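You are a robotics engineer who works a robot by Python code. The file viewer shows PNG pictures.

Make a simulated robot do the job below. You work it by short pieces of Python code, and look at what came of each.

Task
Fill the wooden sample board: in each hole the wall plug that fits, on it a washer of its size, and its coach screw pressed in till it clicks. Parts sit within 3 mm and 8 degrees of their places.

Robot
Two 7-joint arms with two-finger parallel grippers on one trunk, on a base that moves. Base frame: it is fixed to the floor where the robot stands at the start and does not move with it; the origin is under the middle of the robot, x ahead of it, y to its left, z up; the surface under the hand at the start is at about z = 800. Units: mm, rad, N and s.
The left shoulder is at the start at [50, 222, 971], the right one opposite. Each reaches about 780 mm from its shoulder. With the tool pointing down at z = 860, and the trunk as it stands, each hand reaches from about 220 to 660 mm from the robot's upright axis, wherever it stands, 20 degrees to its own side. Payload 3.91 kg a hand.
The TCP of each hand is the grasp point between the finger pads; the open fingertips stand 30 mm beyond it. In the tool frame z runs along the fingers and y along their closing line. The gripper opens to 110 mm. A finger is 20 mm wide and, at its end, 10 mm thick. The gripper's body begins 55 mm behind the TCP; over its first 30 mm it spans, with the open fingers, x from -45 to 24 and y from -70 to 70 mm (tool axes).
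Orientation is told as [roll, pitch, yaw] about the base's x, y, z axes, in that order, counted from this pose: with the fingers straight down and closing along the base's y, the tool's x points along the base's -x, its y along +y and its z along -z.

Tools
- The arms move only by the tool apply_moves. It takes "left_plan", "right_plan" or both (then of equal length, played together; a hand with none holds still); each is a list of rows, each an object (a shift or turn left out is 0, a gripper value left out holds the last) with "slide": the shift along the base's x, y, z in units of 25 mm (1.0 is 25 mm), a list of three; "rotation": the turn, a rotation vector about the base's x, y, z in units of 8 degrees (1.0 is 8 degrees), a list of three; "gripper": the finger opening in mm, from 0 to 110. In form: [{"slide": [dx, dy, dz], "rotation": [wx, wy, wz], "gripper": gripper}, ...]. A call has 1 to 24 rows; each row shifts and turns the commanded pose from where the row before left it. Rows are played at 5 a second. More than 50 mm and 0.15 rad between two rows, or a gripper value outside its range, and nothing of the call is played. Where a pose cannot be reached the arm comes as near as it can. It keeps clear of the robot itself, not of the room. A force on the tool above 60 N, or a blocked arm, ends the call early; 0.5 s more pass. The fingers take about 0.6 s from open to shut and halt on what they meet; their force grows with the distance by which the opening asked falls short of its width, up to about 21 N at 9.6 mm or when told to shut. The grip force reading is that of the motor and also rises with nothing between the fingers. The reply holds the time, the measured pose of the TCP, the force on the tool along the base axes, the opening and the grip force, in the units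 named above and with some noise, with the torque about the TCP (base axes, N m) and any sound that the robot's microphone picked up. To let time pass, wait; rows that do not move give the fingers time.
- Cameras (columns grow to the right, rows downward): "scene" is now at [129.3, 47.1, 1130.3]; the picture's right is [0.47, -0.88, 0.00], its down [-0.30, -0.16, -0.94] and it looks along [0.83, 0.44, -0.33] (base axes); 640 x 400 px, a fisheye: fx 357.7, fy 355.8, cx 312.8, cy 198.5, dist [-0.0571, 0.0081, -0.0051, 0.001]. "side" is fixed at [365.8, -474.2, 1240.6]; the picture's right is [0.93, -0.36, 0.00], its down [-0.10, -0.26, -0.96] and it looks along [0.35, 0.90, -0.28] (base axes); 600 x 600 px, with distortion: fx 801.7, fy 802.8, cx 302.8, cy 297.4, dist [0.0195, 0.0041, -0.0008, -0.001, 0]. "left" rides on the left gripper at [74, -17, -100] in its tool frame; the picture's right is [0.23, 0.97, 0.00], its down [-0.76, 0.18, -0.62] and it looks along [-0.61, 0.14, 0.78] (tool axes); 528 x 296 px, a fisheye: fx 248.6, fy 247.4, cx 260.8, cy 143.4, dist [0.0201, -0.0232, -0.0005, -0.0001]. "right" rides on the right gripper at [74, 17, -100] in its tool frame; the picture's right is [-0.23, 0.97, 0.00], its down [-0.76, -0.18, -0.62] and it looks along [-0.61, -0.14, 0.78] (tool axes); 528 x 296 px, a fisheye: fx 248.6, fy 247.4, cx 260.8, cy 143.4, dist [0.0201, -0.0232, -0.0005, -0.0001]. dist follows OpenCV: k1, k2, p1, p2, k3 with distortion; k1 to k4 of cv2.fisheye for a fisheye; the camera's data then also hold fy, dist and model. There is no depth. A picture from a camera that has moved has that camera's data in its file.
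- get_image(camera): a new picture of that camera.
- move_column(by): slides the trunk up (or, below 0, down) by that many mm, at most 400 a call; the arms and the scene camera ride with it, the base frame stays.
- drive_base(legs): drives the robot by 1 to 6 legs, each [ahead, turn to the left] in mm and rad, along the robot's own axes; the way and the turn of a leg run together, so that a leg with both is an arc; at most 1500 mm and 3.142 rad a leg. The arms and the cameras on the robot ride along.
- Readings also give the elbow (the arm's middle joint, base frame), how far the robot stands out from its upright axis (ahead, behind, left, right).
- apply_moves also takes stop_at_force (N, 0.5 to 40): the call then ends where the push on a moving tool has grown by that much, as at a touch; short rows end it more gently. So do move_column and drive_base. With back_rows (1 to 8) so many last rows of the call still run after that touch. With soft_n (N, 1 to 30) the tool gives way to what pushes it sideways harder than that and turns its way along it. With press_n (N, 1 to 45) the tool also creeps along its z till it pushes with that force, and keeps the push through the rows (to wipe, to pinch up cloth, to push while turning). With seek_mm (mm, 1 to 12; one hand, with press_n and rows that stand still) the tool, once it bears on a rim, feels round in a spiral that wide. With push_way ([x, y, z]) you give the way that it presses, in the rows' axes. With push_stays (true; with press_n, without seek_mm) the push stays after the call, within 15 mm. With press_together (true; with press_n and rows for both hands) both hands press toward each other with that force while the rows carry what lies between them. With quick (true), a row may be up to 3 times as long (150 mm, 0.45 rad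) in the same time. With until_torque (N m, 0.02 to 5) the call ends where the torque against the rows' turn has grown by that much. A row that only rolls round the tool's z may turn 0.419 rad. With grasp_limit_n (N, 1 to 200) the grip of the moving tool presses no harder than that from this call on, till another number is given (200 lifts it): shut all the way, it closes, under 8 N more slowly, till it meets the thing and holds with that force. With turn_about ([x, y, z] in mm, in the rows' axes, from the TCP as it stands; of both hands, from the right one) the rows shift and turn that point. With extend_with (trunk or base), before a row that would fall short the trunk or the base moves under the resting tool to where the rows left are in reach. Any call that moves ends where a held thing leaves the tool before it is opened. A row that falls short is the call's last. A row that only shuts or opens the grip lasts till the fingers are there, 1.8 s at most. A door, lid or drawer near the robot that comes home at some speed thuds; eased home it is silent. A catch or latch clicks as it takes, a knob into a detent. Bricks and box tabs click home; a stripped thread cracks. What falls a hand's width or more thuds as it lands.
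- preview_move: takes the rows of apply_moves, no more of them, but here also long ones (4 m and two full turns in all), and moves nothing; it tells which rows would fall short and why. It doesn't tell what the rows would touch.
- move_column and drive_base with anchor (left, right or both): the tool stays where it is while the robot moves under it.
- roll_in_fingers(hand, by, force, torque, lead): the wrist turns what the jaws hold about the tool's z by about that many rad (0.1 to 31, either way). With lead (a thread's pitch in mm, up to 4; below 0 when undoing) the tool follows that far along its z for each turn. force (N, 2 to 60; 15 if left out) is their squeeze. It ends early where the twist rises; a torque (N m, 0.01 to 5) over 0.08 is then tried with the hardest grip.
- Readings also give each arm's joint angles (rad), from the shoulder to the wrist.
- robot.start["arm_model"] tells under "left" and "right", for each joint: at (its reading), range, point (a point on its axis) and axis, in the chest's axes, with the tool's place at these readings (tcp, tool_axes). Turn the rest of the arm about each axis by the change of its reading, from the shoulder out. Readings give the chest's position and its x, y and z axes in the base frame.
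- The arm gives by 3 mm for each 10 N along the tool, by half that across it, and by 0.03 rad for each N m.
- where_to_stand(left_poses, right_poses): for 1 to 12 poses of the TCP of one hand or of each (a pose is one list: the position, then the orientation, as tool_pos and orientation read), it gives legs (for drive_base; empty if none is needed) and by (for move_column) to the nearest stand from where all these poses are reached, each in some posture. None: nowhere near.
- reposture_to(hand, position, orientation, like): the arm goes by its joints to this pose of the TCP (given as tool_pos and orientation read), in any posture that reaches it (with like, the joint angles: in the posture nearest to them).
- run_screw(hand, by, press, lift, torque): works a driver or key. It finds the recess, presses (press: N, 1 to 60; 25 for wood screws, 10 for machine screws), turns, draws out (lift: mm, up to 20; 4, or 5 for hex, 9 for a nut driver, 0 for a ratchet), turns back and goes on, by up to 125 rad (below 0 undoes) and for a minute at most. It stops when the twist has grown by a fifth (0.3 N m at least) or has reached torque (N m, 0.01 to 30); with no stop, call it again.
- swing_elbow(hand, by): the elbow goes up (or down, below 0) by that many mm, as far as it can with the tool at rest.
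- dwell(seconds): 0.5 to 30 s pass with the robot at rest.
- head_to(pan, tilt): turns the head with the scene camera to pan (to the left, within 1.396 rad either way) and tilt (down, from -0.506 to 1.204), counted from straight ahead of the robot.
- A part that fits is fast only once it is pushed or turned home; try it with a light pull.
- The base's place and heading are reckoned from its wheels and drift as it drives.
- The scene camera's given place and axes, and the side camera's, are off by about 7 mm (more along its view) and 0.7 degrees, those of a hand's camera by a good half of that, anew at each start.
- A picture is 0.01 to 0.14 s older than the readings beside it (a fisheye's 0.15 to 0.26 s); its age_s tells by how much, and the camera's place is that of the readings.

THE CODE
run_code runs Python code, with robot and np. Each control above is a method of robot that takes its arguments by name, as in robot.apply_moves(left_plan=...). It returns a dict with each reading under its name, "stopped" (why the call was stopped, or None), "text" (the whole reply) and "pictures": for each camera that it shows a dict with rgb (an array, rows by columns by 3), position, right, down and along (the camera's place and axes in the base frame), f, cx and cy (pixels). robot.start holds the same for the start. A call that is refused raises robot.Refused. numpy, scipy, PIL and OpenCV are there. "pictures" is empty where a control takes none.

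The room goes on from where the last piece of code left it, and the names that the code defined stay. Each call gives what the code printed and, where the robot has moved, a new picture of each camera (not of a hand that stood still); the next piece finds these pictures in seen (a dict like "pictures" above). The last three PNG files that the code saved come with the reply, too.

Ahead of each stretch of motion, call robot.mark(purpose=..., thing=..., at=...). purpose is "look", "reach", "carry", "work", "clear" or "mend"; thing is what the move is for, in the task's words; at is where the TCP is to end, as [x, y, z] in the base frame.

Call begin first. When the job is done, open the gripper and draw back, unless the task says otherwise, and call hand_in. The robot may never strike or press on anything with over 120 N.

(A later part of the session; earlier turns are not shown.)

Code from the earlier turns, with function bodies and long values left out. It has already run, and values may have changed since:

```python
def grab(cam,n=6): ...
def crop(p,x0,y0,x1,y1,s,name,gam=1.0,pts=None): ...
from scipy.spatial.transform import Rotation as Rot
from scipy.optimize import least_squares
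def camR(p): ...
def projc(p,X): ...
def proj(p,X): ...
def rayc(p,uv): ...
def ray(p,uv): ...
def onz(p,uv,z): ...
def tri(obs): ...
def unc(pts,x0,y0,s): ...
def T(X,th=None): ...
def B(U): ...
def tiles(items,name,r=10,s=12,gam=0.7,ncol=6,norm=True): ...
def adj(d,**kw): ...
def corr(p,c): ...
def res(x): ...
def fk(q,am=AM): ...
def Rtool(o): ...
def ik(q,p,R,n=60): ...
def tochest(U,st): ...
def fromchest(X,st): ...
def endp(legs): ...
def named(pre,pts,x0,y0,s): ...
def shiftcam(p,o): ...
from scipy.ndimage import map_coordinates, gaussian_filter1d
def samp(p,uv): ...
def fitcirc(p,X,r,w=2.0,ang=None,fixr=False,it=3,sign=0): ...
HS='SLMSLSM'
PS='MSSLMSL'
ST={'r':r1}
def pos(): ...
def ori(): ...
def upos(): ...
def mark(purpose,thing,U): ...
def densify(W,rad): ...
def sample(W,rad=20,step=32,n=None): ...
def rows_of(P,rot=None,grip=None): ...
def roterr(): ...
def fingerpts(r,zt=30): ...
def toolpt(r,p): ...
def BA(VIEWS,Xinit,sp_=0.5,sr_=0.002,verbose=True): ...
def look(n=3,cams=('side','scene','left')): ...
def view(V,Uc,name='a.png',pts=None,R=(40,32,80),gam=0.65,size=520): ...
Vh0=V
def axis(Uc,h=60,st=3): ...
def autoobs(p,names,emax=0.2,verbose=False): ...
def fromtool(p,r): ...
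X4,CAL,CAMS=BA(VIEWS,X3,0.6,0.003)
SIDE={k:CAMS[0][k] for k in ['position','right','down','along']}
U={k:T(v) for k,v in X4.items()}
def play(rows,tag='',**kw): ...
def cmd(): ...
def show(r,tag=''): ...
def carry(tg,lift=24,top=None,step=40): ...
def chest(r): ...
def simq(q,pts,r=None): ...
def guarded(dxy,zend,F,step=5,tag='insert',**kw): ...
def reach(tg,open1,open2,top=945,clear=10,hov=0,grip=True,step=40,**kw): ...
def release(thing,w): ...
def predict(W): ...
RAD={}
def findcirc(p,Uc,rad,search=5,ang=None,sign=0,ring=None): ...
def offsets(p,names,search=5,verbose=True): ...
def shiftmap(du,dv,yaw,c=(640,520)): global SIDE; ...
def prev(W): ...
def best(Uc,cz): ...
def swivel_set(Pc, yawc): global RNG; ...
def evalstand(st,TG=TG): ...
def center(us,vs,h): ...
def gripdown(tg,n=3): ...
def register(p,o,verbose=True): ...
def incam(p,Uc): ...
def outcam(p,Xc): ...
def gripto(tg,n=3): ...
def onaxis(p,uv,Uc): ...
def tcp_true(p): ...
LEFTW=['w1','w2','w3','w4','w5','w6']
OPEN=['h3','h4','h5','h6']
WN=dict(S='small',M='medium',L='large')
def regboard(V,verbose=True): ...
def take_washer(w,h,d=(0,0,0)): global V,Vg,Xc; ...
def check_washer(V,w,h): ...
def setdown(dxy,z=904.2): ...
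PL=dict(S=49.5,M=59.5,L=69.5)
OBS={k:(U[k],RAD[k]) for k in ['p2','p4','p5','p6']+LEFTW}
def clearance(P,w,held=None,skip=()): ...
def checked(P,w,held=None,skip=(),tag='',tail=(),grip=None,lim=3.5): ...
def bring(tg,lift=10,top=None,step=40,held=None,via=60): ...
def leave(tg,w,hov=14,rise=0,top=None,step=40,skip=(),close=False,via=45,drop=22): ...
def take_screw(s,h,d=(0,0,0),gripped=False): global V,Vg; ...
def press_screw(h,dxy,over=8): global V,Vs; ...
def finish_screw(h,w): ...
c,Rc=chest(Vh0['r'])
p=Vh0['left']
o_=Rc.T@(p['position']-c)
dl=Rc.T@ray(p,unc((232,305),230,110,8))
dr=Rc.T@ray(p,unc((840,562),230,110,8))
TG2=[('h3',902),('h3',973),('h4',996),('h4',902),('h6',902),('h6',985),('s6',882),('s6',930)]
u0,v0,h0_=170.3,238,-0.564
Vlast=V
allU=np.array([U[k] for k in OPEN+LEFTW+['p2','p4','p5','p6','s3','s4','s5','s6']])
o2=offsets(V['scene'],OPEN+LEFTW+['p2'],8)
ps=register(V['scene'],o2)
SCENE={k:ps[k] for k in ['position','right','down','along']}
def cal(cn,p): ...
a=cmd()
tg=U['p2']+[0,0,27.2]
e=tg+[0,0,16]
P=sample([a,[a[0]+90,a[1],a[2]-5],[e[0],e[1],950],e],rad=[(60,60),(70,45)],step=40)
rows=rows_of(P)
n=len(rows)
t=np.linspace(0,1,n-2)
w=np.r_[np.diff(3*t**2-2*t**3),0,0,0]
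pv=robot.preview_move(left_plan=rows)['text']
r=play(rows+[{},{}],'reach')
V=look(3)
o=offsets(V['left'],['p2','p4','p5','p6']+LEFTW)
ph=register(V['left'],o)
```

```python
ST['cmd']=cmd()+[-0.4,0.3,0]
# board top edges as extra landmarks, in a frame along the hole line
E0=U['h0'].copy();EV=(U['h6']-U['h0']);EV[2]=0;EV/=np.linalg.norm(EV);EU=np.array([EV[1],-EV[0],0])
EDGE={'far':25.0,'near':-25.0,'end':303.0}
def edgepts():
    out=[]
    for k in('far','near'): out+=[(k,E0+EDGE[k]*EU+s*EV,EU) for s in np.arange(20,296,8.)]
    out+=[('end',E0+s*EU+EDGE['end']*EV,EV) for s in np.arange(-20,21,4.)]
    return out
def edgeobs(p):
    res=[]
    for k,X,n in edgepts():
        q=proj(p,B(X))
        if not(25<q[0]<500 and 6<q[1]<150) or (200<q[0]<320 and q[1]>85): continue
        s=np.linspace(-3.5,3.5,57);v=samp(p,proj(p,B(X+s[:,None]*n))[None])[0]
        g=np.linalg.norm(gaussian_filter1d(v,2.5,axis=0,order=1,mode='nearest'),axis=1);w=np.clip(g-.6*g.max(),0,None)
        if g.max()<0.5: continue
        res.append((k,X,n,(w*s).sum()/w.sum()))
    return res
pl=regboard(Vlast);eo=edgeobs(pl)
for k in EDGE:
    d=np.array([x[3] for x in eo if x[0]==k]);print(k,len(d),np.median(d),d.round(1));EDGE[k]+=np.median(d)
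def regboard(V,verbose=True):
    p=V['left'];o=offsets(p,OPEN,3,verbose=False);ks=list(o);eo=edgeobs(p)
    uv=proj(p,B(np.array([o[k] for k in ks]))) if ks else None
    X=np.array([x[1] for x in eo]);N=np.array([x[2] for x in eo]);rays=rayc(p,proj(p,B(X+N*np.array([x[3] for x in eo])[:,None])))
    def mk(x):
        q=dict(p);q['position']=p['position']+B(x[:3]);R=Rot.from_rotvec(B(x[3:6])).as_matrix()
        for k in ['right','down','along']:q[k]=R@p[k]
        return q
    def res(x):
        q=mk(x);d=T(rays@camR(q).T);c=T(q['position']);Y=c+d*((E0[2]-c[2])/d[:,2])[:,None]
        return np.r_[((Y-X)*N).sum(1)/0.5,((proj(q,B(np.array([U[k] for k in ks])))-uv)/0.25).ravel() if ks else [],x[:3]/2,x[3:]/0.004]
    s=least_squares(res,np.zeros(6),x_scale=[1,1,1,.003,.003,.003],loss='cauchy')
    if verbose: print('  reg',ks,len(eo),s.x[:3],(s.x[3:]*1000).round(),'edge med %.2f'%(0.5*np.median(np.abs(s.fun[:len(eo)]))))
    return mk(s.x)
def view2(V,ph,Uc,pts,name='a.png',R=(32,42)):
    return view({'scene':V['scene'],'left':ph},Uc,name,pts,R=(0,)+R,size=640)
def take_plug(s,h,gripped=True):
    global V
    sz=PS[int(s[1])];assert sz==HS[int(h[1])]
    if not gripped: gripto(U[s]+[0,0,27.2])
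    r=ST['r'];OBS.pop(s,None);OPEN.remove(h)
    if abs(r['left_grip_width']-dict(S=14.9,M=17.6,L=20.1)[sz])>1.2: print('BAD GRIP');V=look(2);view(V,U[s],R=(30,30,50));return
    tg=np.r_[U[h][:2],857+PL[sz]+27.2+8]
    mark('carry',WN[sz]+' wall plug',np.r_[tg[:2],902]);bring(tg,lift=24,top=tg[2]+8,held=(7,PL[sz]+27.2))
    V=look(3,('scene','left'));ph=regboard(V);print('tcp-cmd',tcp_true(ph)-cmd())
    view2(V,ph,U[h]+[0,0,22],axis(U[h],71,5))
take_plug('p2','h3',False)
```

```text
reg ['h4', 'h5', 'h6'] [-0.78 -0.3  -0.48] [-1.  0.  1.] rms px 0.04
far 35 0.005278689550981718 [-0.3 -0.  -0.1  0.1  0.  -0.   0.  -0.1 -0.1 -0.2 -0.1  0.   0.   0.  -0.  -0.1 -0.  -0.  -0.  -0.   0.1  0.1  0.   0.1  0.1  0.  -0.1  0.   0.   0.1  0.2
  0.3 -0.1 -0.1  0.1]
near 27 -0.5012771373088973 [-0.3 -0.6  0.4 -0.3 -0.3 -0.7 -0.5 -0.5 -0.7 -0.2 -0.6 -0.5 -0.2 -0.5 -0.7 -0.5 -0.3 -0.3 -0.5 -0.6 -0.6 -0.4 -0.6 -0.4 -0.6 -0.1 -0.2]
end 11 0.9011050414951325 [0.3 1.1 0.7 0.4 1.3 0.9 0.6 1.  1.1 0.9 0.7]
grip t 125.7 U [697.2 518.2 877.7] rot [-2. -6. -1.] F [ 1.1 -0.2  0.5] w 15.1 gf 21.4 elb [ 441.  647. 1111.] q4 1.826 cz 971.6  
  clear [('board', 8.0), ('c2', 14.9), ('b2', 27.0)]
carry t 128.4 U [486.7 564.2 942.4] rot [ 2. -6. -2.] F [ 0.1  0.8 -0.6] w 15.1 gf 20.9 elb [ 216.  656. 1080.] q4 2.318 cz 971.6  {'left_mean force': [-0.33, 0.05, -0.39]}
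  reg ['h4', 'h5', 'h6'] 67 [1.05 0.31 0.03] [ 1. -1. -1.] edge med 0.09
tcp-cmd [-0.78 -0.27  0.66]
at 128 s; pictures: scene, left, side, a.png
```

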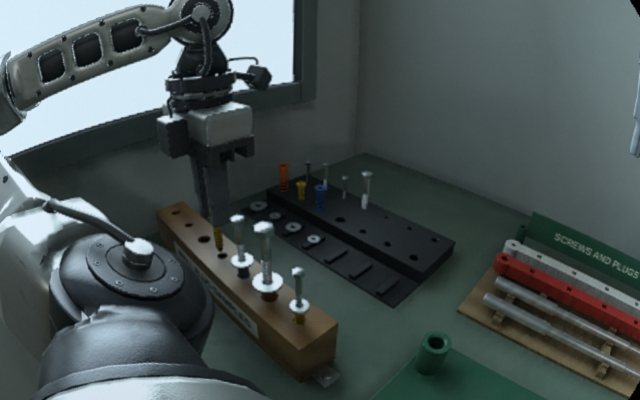

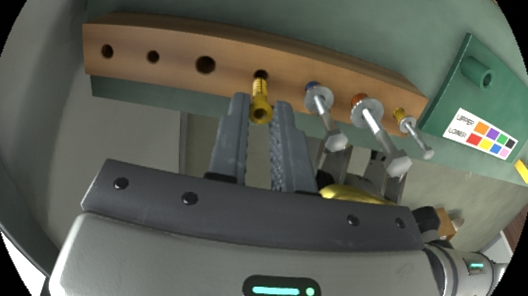

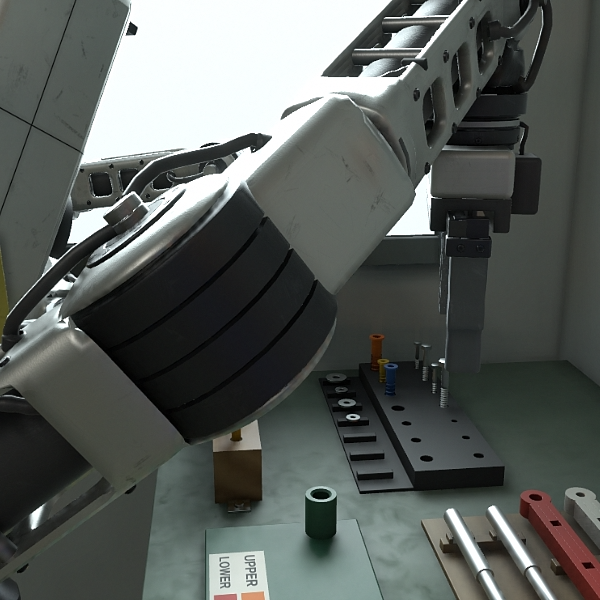

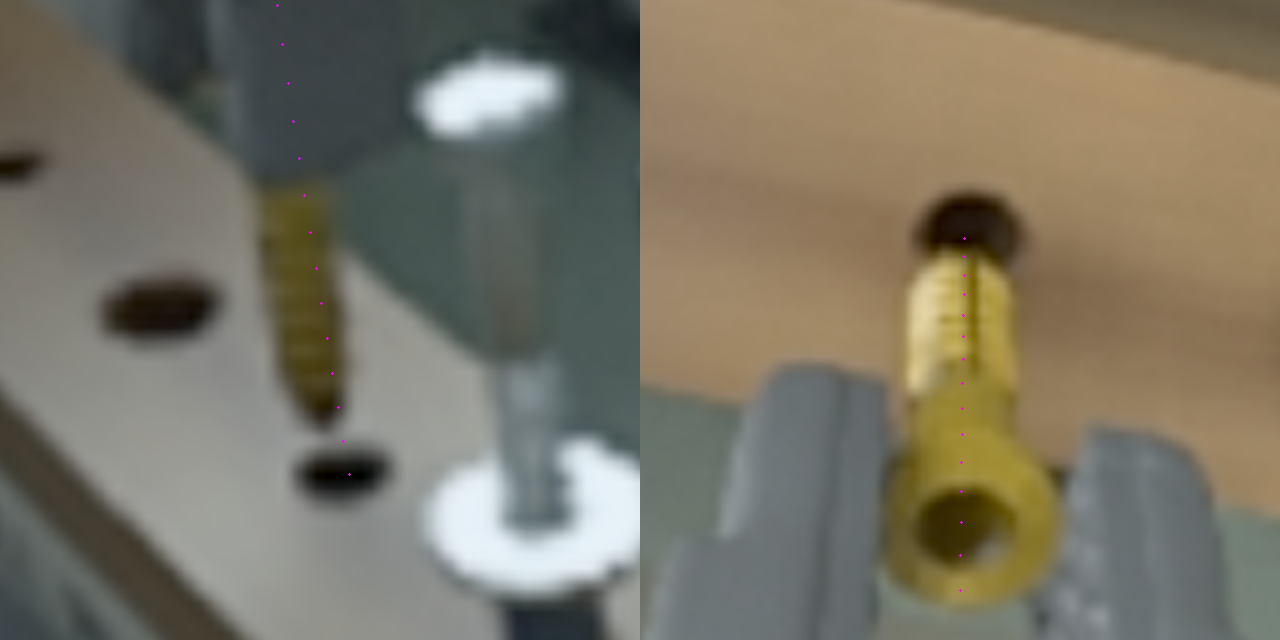

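```python
ps=register(V['scene'],offsets(V['scene'],['h3','h4','h5','h6','w3','w4','w6','p4'],3,verbose=False));SCENE={k:ps[k] for k in ['position','right','down','along']}
def seat_plug(h,dxy):
    global V
    i=int(h[1]);a=cmd();b=a+[dxy[0],dxy[1],-4];e=np.r_[b[:2],901.0];n=int(np.ceil((b[2]-e[2]-2)/4.9))
    r=play(rows_of(np.r_[[a],np.linspace(b,e+[0,0,2],n+1),[e]])+[{},{}],'insert',stop_at_force=9)
    if r['stopped']: ST['cmd']=np.r_[e[:2],upos()[2]]
    V=look(2,('scene','left'));ph=regboard(V);t=tcp_true(ph);print('tcp-cmd',t-cmd())
    view2(V,ph,U[h]+[0,0,12],axis(U[h],19,3),'b.png')
    OBS['b%d'%i]=(U[h]+[0,0,18],10.5)
    return t[2]<904.5
if seat_plug('h3',[0.9,-0.2]):
    release('small wall plug',28)
    tg=U['p6']+[0.4,0,27.2];mark('reach','large wall plug',tg)
    leave(tg,36,rise=10,top=945,hov=16,via=55)
    V=look(3);o=offsets(V['left'],['p4','p5','p6']+LEFTW,verbose=False);ph=register(V['left'],o);print(tcp_true(ph)-cmd())
    crop(V['scene'],180,0,380,230,5,'a.png',0.6)
```

```text
reg ['h3', 'h4', 'h5', 'w3', 'w4', 'w6'] [ 0.42  0.47 -0.46] [-0. -0. -2.] rms px 0.09
insert t 131.0 U [487.4 563.4 901.3] rot [ 2. -6. -0.] F [ 0.6 -0.6  2. ] w 15.1 gf 21.0 elb [ 215.  656. 1070.] q4 2.398 cz 971.6  {'left_mean force': [-0.28, -0.25, 1.34]}
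  reg ['h4', 'h5', 'h6'] 65 [1.48 0.97 0.55] [-0. -2. -1.] edge med 0.09
tcp-cmd [-0.52 -0.38  0.73]
release t 131.6 U [487.5 564.7 901.6] rot [ 2. -6. -0.] F [-0.   0.1 -0.4] w 27.8 gf 0.2 elb [ 215.  656. 1070.] q4 2.4 cz 971.6  {'left_mean force': [0.19, 0.05, 0.6]}
  clear [('c2', 4.3), ('b2', 5.8), ('b3', 7.3)]
reach t 134.1 U [698.4 702.1 914.6] rot [-1. -2. -1.] F [-0.1  0.7  0.8] w 36.0 gf 0.1 elb [ 413.  674. 1069.] q4 1.326 cz 972.0  
  reg ['p4', 'p5', 'p6', 'w3', 'w4', 'w6'] [ 0.25 -1.21  3.63] [-4.  7. -1.] rms px 0.12
[-1.87 -1.66  4.87]
at 134 s; pictures: scene, left, side, b.png, a.png
```

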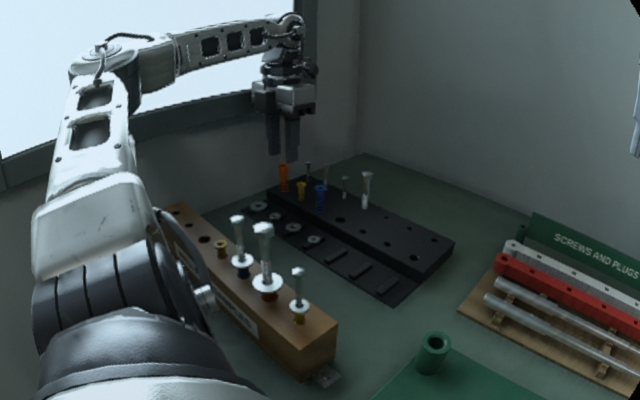

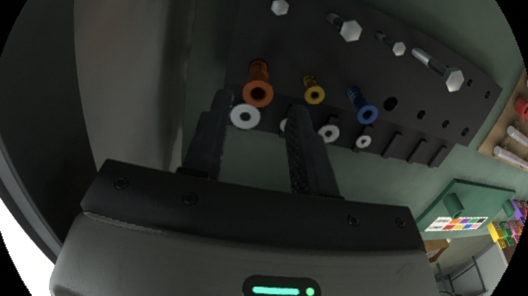

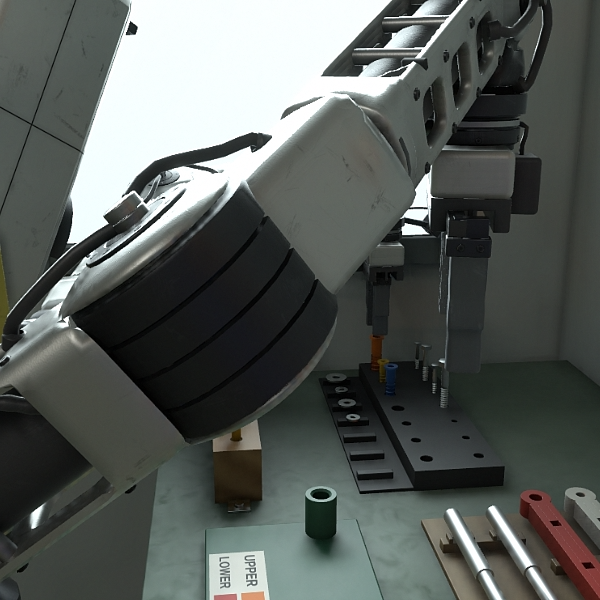

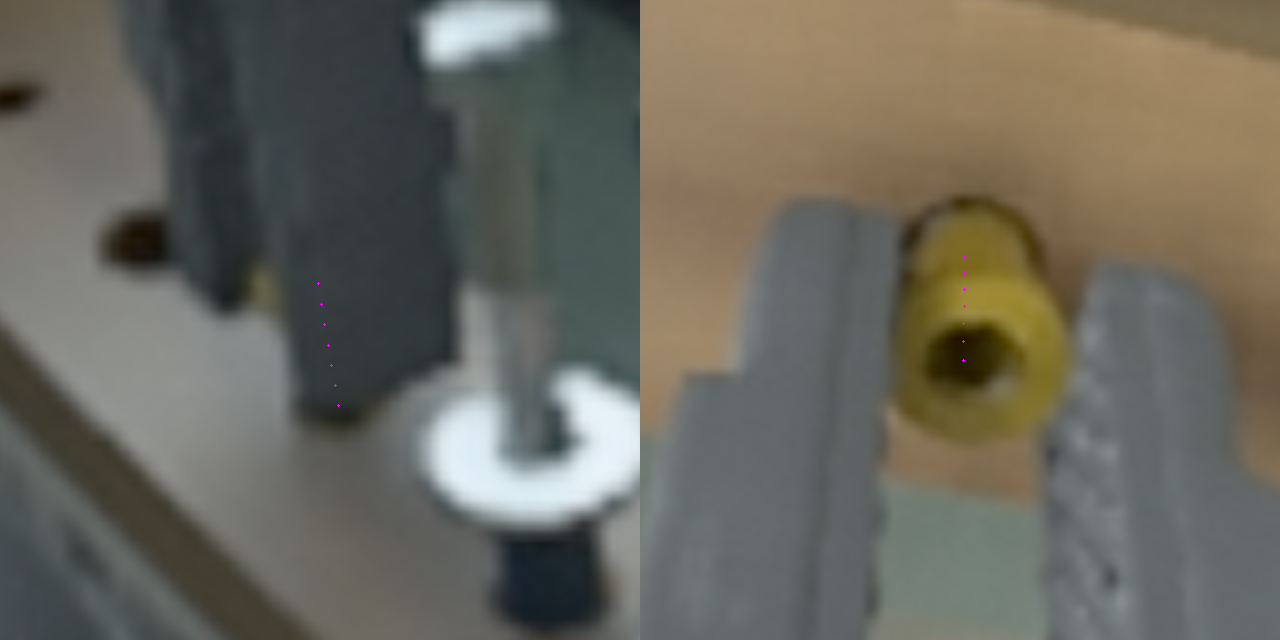

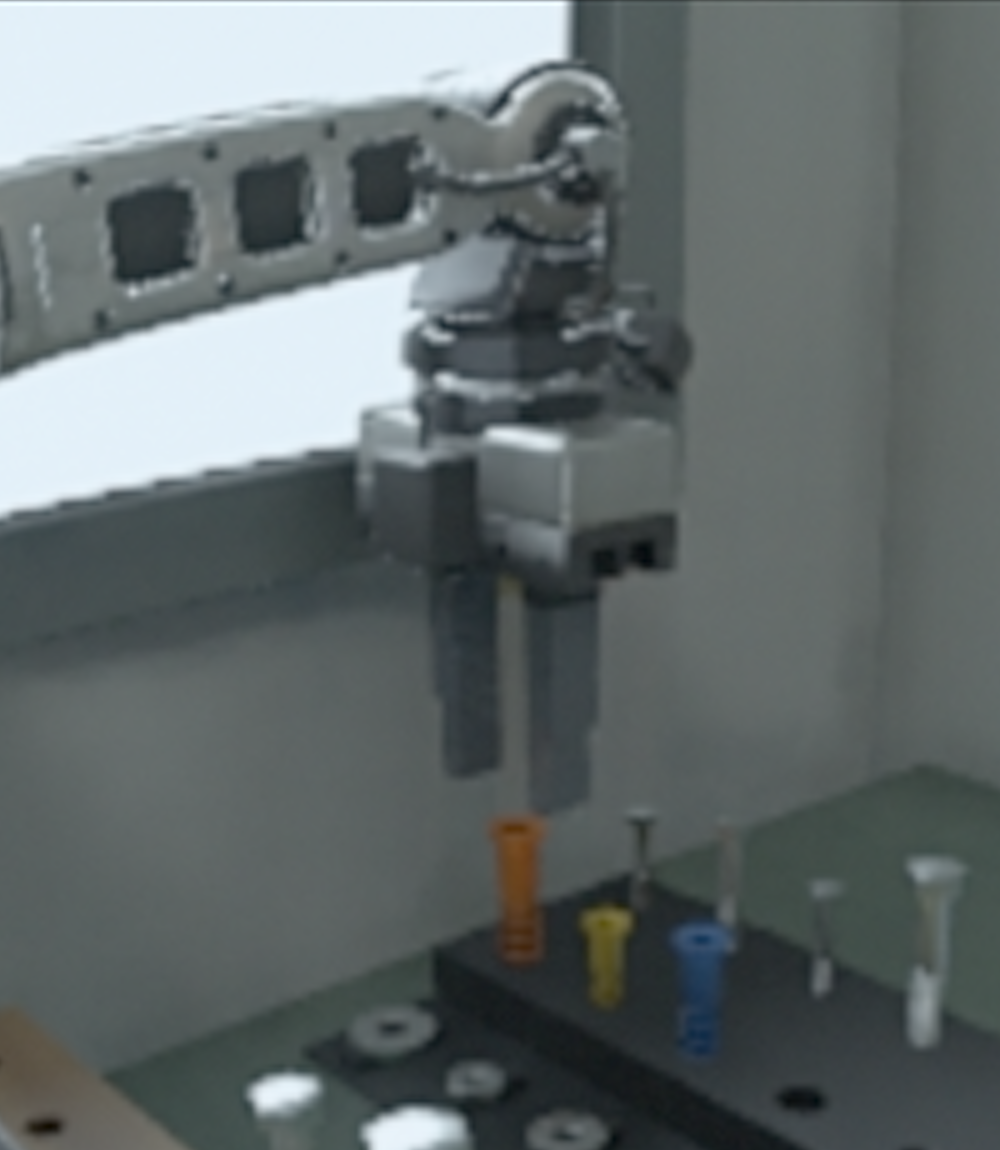

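```python
ST['cmd']=cmd()+[-0.5,-0.5,0]
gripto(U['p6']+[0.2,0.2,27.2])
take_plug('p6','h4')
```

```text
grip t 135.5 U [698.9 701.8 898.7] rot [ 1. -4. -1.] F [ 0.2 -1.  -0.2] w 20.1 gf 21.2 elb [ 409.  678. 1064.] q4 1.347 cz 972.0  
  clear [('board', 8.0), ('p5', 18.2), ('b3', 28.3)]
carry t 138.4 U [488.2 611.6 961.4] rot [-1. -4. -1.] F [-1.5 -0.7  1.2] w 20.1 gf 20.9 elb [ 207.  645. 1088.] q4 2.154 cz 971.3  {'left_mean force': [-0.14, 0.19, -0.08]}
  reg ['h5', 'h6'] 69 [ 0.61 -0.52  0.93] [ 0. -1. -1.] edge med 0.12
tcp-cmd [0.09 0.34 0.55]
at 138 s; pictures: scene, left, side, a.png
```

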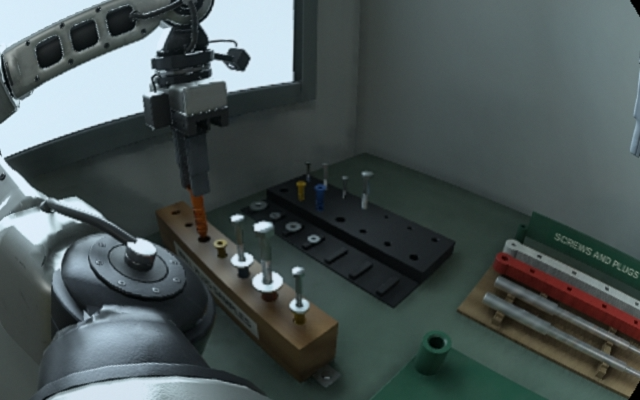

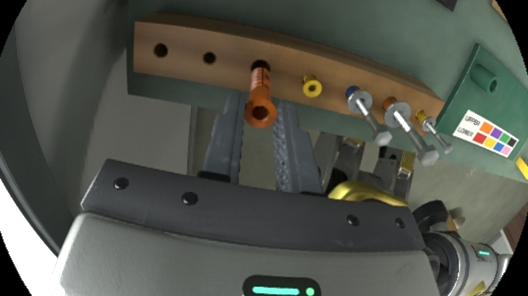

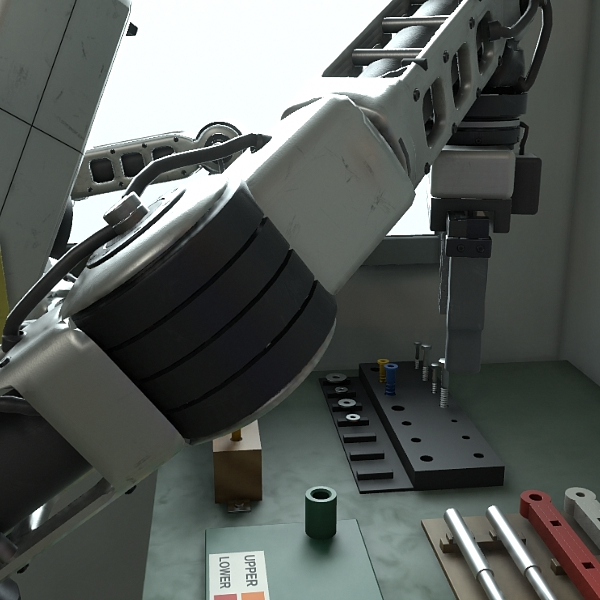

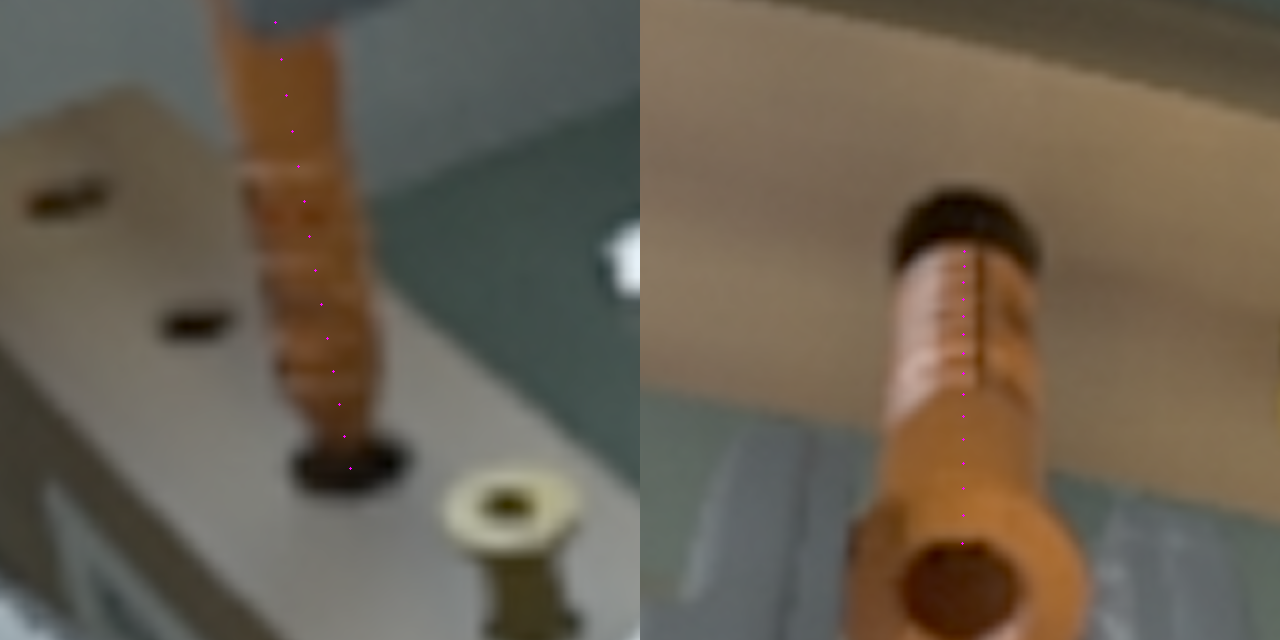

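```python
if seat_plug('h4',[0.1,-0.1]):
    release('large wall plug',32)
    tg=U['p5']+[0,0.2,27.2];mark('reach','small wall plug',tg)
    leave(tg,None,rise=10,top=930,hov=12,close=True,skip=('p5',))
    take_plug('p5','h5')
```

```text
insert t 141.8 U [489.  610.5 903.4] rot [ 2. -4. -0.] F [-0.2 -0.5  4.6] w 20.1 gf 20.7 elb [ 206.  656. 1058.] q4 2.272 cz 971.5  {'left_mean force': [0.08, -0.94, 5.09]}
  reg ['h5', 'h6'] 60 [-0.08  0.91 -0.65] [ 0. -1. -1.] edge med 0.09
tcp-cmd [0.11 0.78 1.67]
release t 142.8 U [489.2 610.5 903.5] rot [ 2. -3. -1.] F [0.1 0.  0.2] w 32.1 gf 0.1 elb [ 205.  657. 1058.] q4 2.272 cz 971.4  {'left_mean force': [-0.12, -0.36, 0.38]}
  clear [('b4', 5.4), ('p4', 5.6), ('b3', 9.1)]
reach t 145.9 U [699.1 657.2 878.9] rot [-0. -3. -1.] F [ 0.2  0.1 -0.4] w 14.9 gf 20.9 elb [ 413.  683. 1043.] q4 1.527 cz 971.7  {'left_mean force': [-0.34, 0.18, 0.15]}
  clear [('board', 8.0), ('p4', 14.2), ('b4', 28.6)]
carry t 148.6 U [489.4 655.8 941.8] rot [-0. -3. -1.] F [-0.2  0.7  0.7] w 14.9 gf 21.2 elb [ 201.  646. 1085.] q4 2.058 cz 969.0  {'left_mean force': [-0.25, 0.39, -0.53]}
  reg ['h6'] 68 [0.65 2.02 0.78] [ 0. -0. -1.] edge med 0.14
tcp-cmd [1.23 0.99 0.86]
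at 149 s; pictures: scene, left, side, b.png, a.png
```

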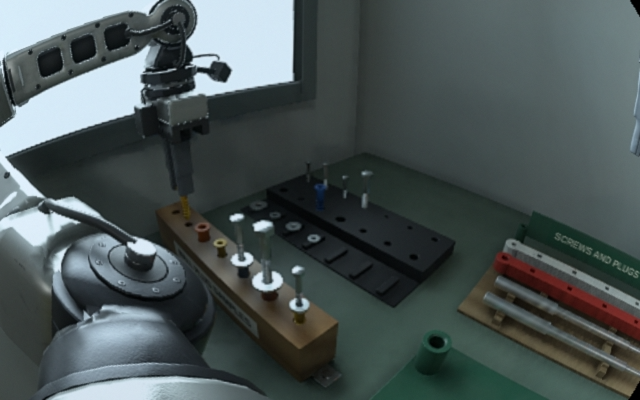

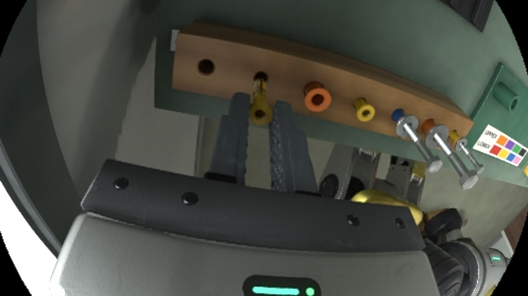

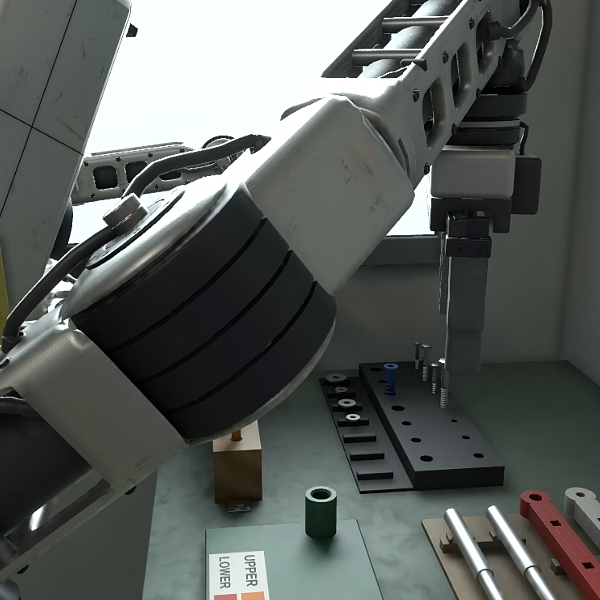

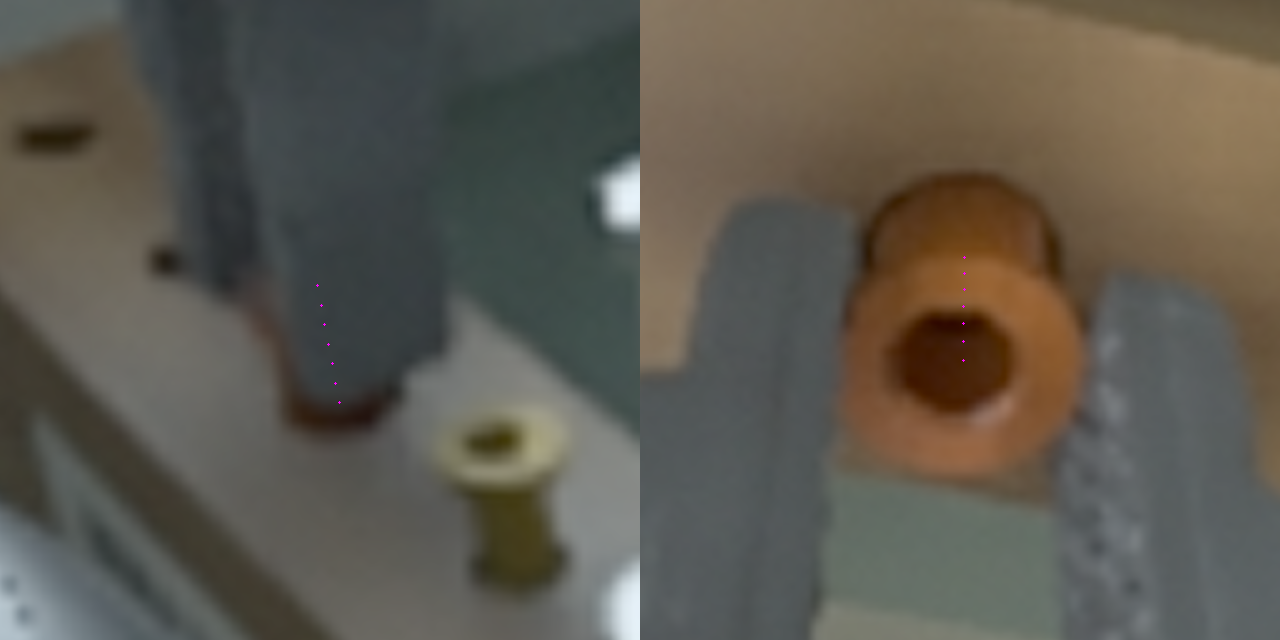

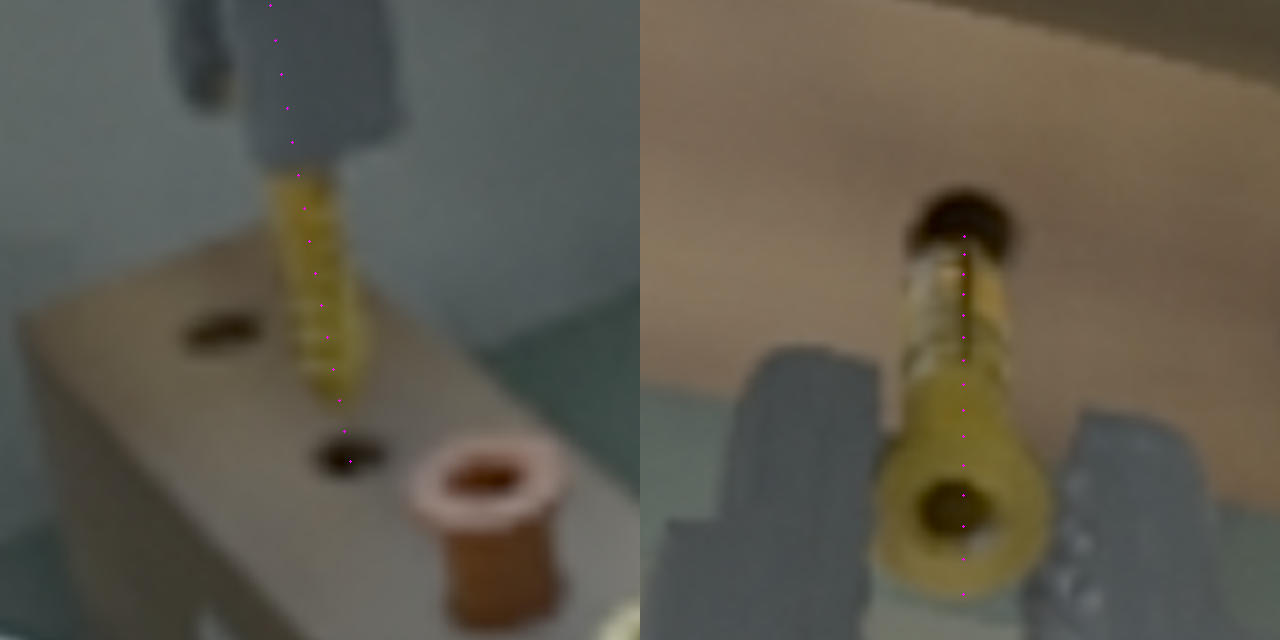

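```python
if seat_plug('h5',[-0.4,-0.6]):
    release('small wall plug',32)
    tg=U['p4']+[-0.3,-0.3,27.2];mark('reach','medium wall plug',tg)
    leave(tg,None,rise=10,top=930,hov=12,close=True,skip=('p4',))
    take_plug('p4','h6')
```

```text
insert t 151.2 U [488.5 656.  901.8] rot [-0. -3. -1.] F [-1.   0.5  0.7] w 14.9 gf 21.1 elb [ 200.  653. 1058.] q4 2.136 cz 970.9  {'left_mean force': [0.11, 0.31, 0.5]}
  reg ['h6'] 55 [0.55 0.97 0.48] [ 1. -1. -1.] edge med 0.09
tcp-cmd [0.7  0.81 1.21]
release t 151.8 U [488.5 656.1 901.8] rot [-0. -3. -1.] F [-0.8  0.5 -1.1] w 32.0 gf 0.0 elb [ 200.  653. 1058.] q4 2.136 cz 970.9  {'left_mean force': [0.23, 0.16, 0.28]}
  clear [('b5', 4.9), ('b4', 9.0), ('board', 12.0)]
reach t 154.7 U [698.  611.  888.3] rot [-0. -3. -0.] F [-0.3  0.2  0.2] w 17.6 gf 20.5 elb [ 415.  677. 1057.] q4 1.637 cz 970.1  {'left_mean force': [0.04, 0.36, 0.06]}
  clear [('board', 8.0), ('b5', 28.3), ('w4', 37.5)]
carry t 157.6 U [489.2 703.3 952.9] rot [-0. -3. -0.] F [-0.2  1.1 -0.1] w 17.6 gf 21.2 elb [ 211.  651. 1082.] q4 1.885 cz 971.6  {'left_mean force': [-0.29, -0.13, 0.0]}
  reg [] 69 [-0.01  1.72  0.32] [-0.  0. -0.] edge med 0.09
tcp-cmd [0.34 2.41 1.54]
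at 158 s; pictures: scene, left, side, b.png, a.png
```

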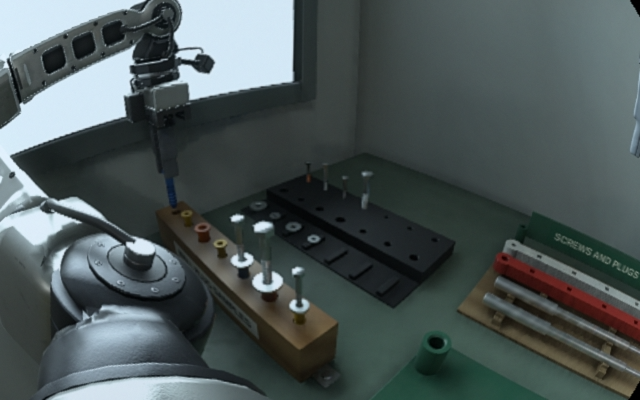

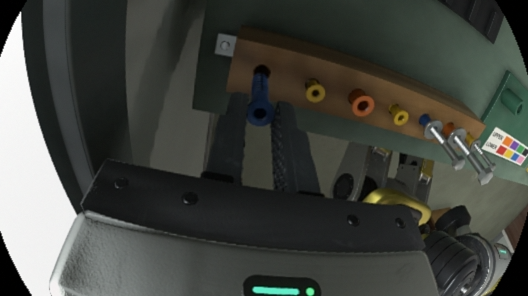

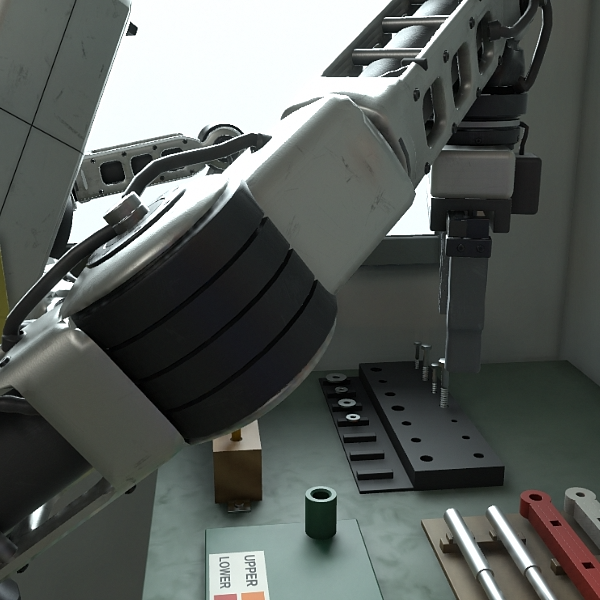

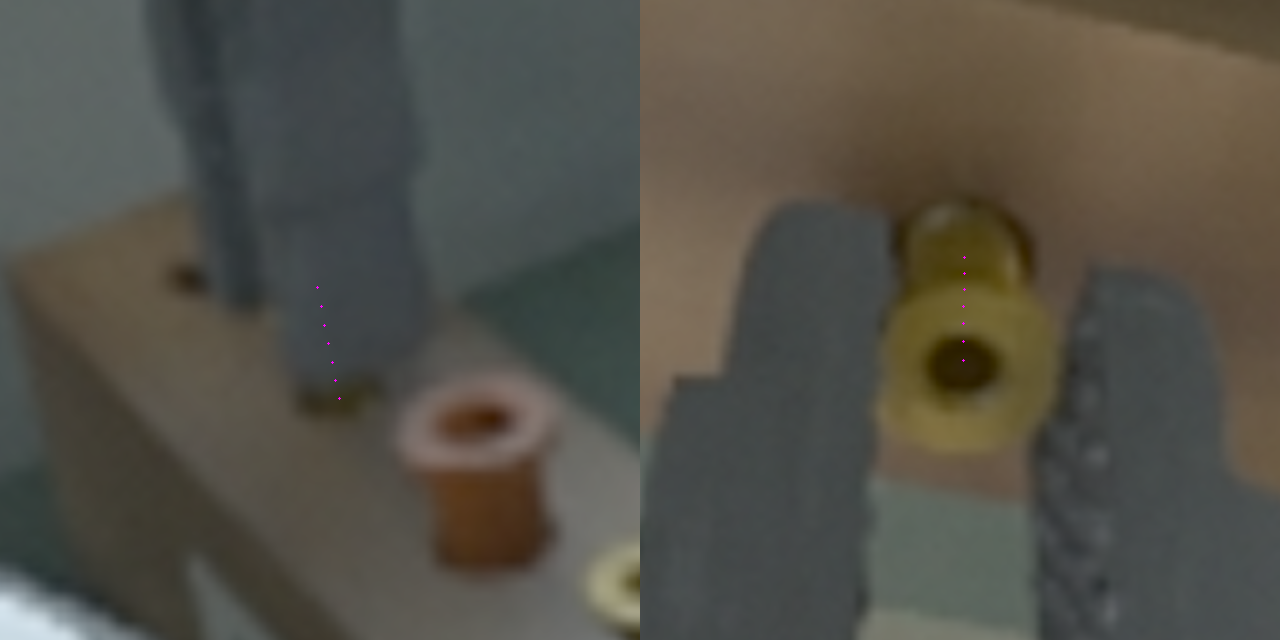

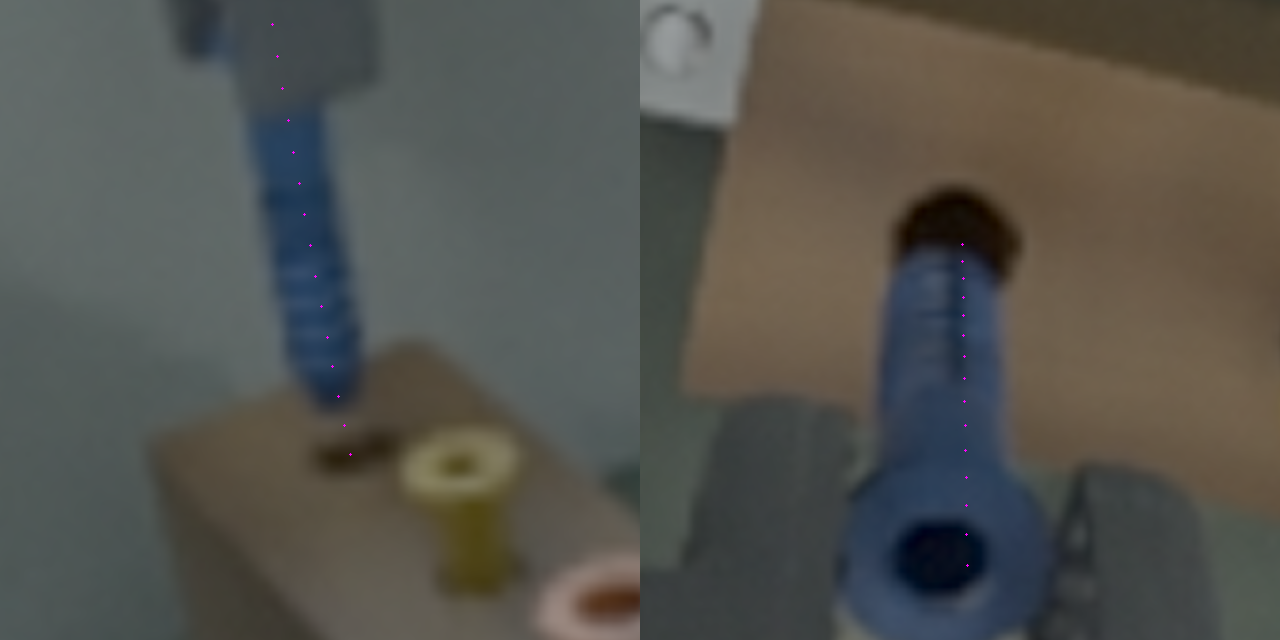

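```python
EDGE['end']-=0.55
PT={}
def plugtops(V,ph,hs):
    for h in hs:
        rad=dict(S=8.1,M=9.3,L=10.6)[HS[int(h[1])]];Y,rr,e=findcirc(ph,U[h]+[0,0,18],rad,2,ang=np.radians(np.linspace(60,300,36)));print('  top',h,(Y-U[h])[:2],round(2*rr,1),round(e,2))
        if e<0.25: PT[h]=(Y-U[h])[:2]
plugtops(V,regboard(V),['h3','h4','h5'])
if seat_plug('h6',[0.1,-1.2]):
    plugtops(V,regboard(V),['h3','h4','h5'])
    release('medium wall plug',37)
    tg=U['w4']+[0,0,27.2];mark('reach','medium washer',tg)
    leave(tg,None,rise=12)
    V=look(3,('scene','left'));o=offsets(V['left'],LEFTW);ph=register(V['left'],o);print(tcp_true(ph)-cmd())
    for i in range(7): U['q%d'%i]=np.r_[U['p%d'%i][:2],820.4];RAD['q%d'%i]=dict(S=5.4,M=6.6,L=8)[PS[i]]
    oq=offsets(ph,['q%d'%i for i in range(7)],3)
    crop(V['left'],80,0,500,190,3.6,'a.png',0.6,proj(ph,B(np.array([U[k] for k in U if k[0]=='q']))));
```

```text
reg [] 69 [-0.02  1.24  0.31] [-0.  0. -0.] edge med 0.08
  top h3 [-0.5 -0.9] 16.3 0.06
  top h4 [-0.1  -0.66] 21.3 0.1
  top h5 [-0.52 -0.09] 16.1 0.08
insert t 160.6 U [489.  701.2 901.3] rot [-0. -3. -0.] F [1.  1.4 0.6] w 17.6 gf 20.4 elb [ 205.  652. 1069.] q4 1.979 cz 971.6  {'left_mean force': [-0.19, 0.26, 1.95]}
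  reg [] 43 [0.55 1.8  0.66] [ 0.  0. -0.] edge med 0.05
tcp-cmd [0.66 1.6  0.96]
  reg [] 43 [0.55 1.8  0.66] [ 0.  0. -0.] edge med 0.05
  top h3 [-0.37 -0.49] 16.3 0.07
  top h4 [-0.15 -0.37] 21.3 0.08
  top h5 [-0.29  0.12] 16.2 0.11
release t 161.2 U [488.7 702.  901.5] rot [-0. -3. -0.] F [ 1.2 -0.3 -0.1] w 37.2 gf 0.1 elb [ 205.  652. 1069.] q4 1.981 cz 971.5  {'left_mean force': [0.09, 0.18, 0.73]}
  clear [('b5', 5.5), ('b6', 6.9), ('w3', 9.0)]
reach t 163.6 U [640.7 610.3 852.9] rot [-0. -3. -0.] F [0.5 0.  0. ] w 37.2 gf 0.1 elb [ 361.  691. 1045.] q4 1.899 cz 971.5  
   w3 [ 0.7  -0.12] d 18.1 e 0.09 
   w4 [ 0.51 -0.62] d 23.8 e 0.11 
   w5 [ 0.48 -1.1 ] d 17.9 e 0.07 
   w6 [ 0.03 -1.21] d 29.8 e 0.09 
  reg ['w3', 'w4', 'w5', 'w6'] [0.23 0.87 1.22] [-2.  0. -3.] rms px 0.11
[0.12 0.6  1.09]
   q0 [-0.9  -1.44] d 13.9 e 0.09 
   q1 [-0.66 -0.59] d 11.4 e 0.09 
   q2 [-0.49 -0.36] d 11.4 e 0.14 
   q3 [-0.62 -0.13] d 16.4 e 0.12 
   q4 [-0.38 -0.15] d 13.9 e 0.15
at 164 s; pictures: scene, left, side, b.png, a.png
```

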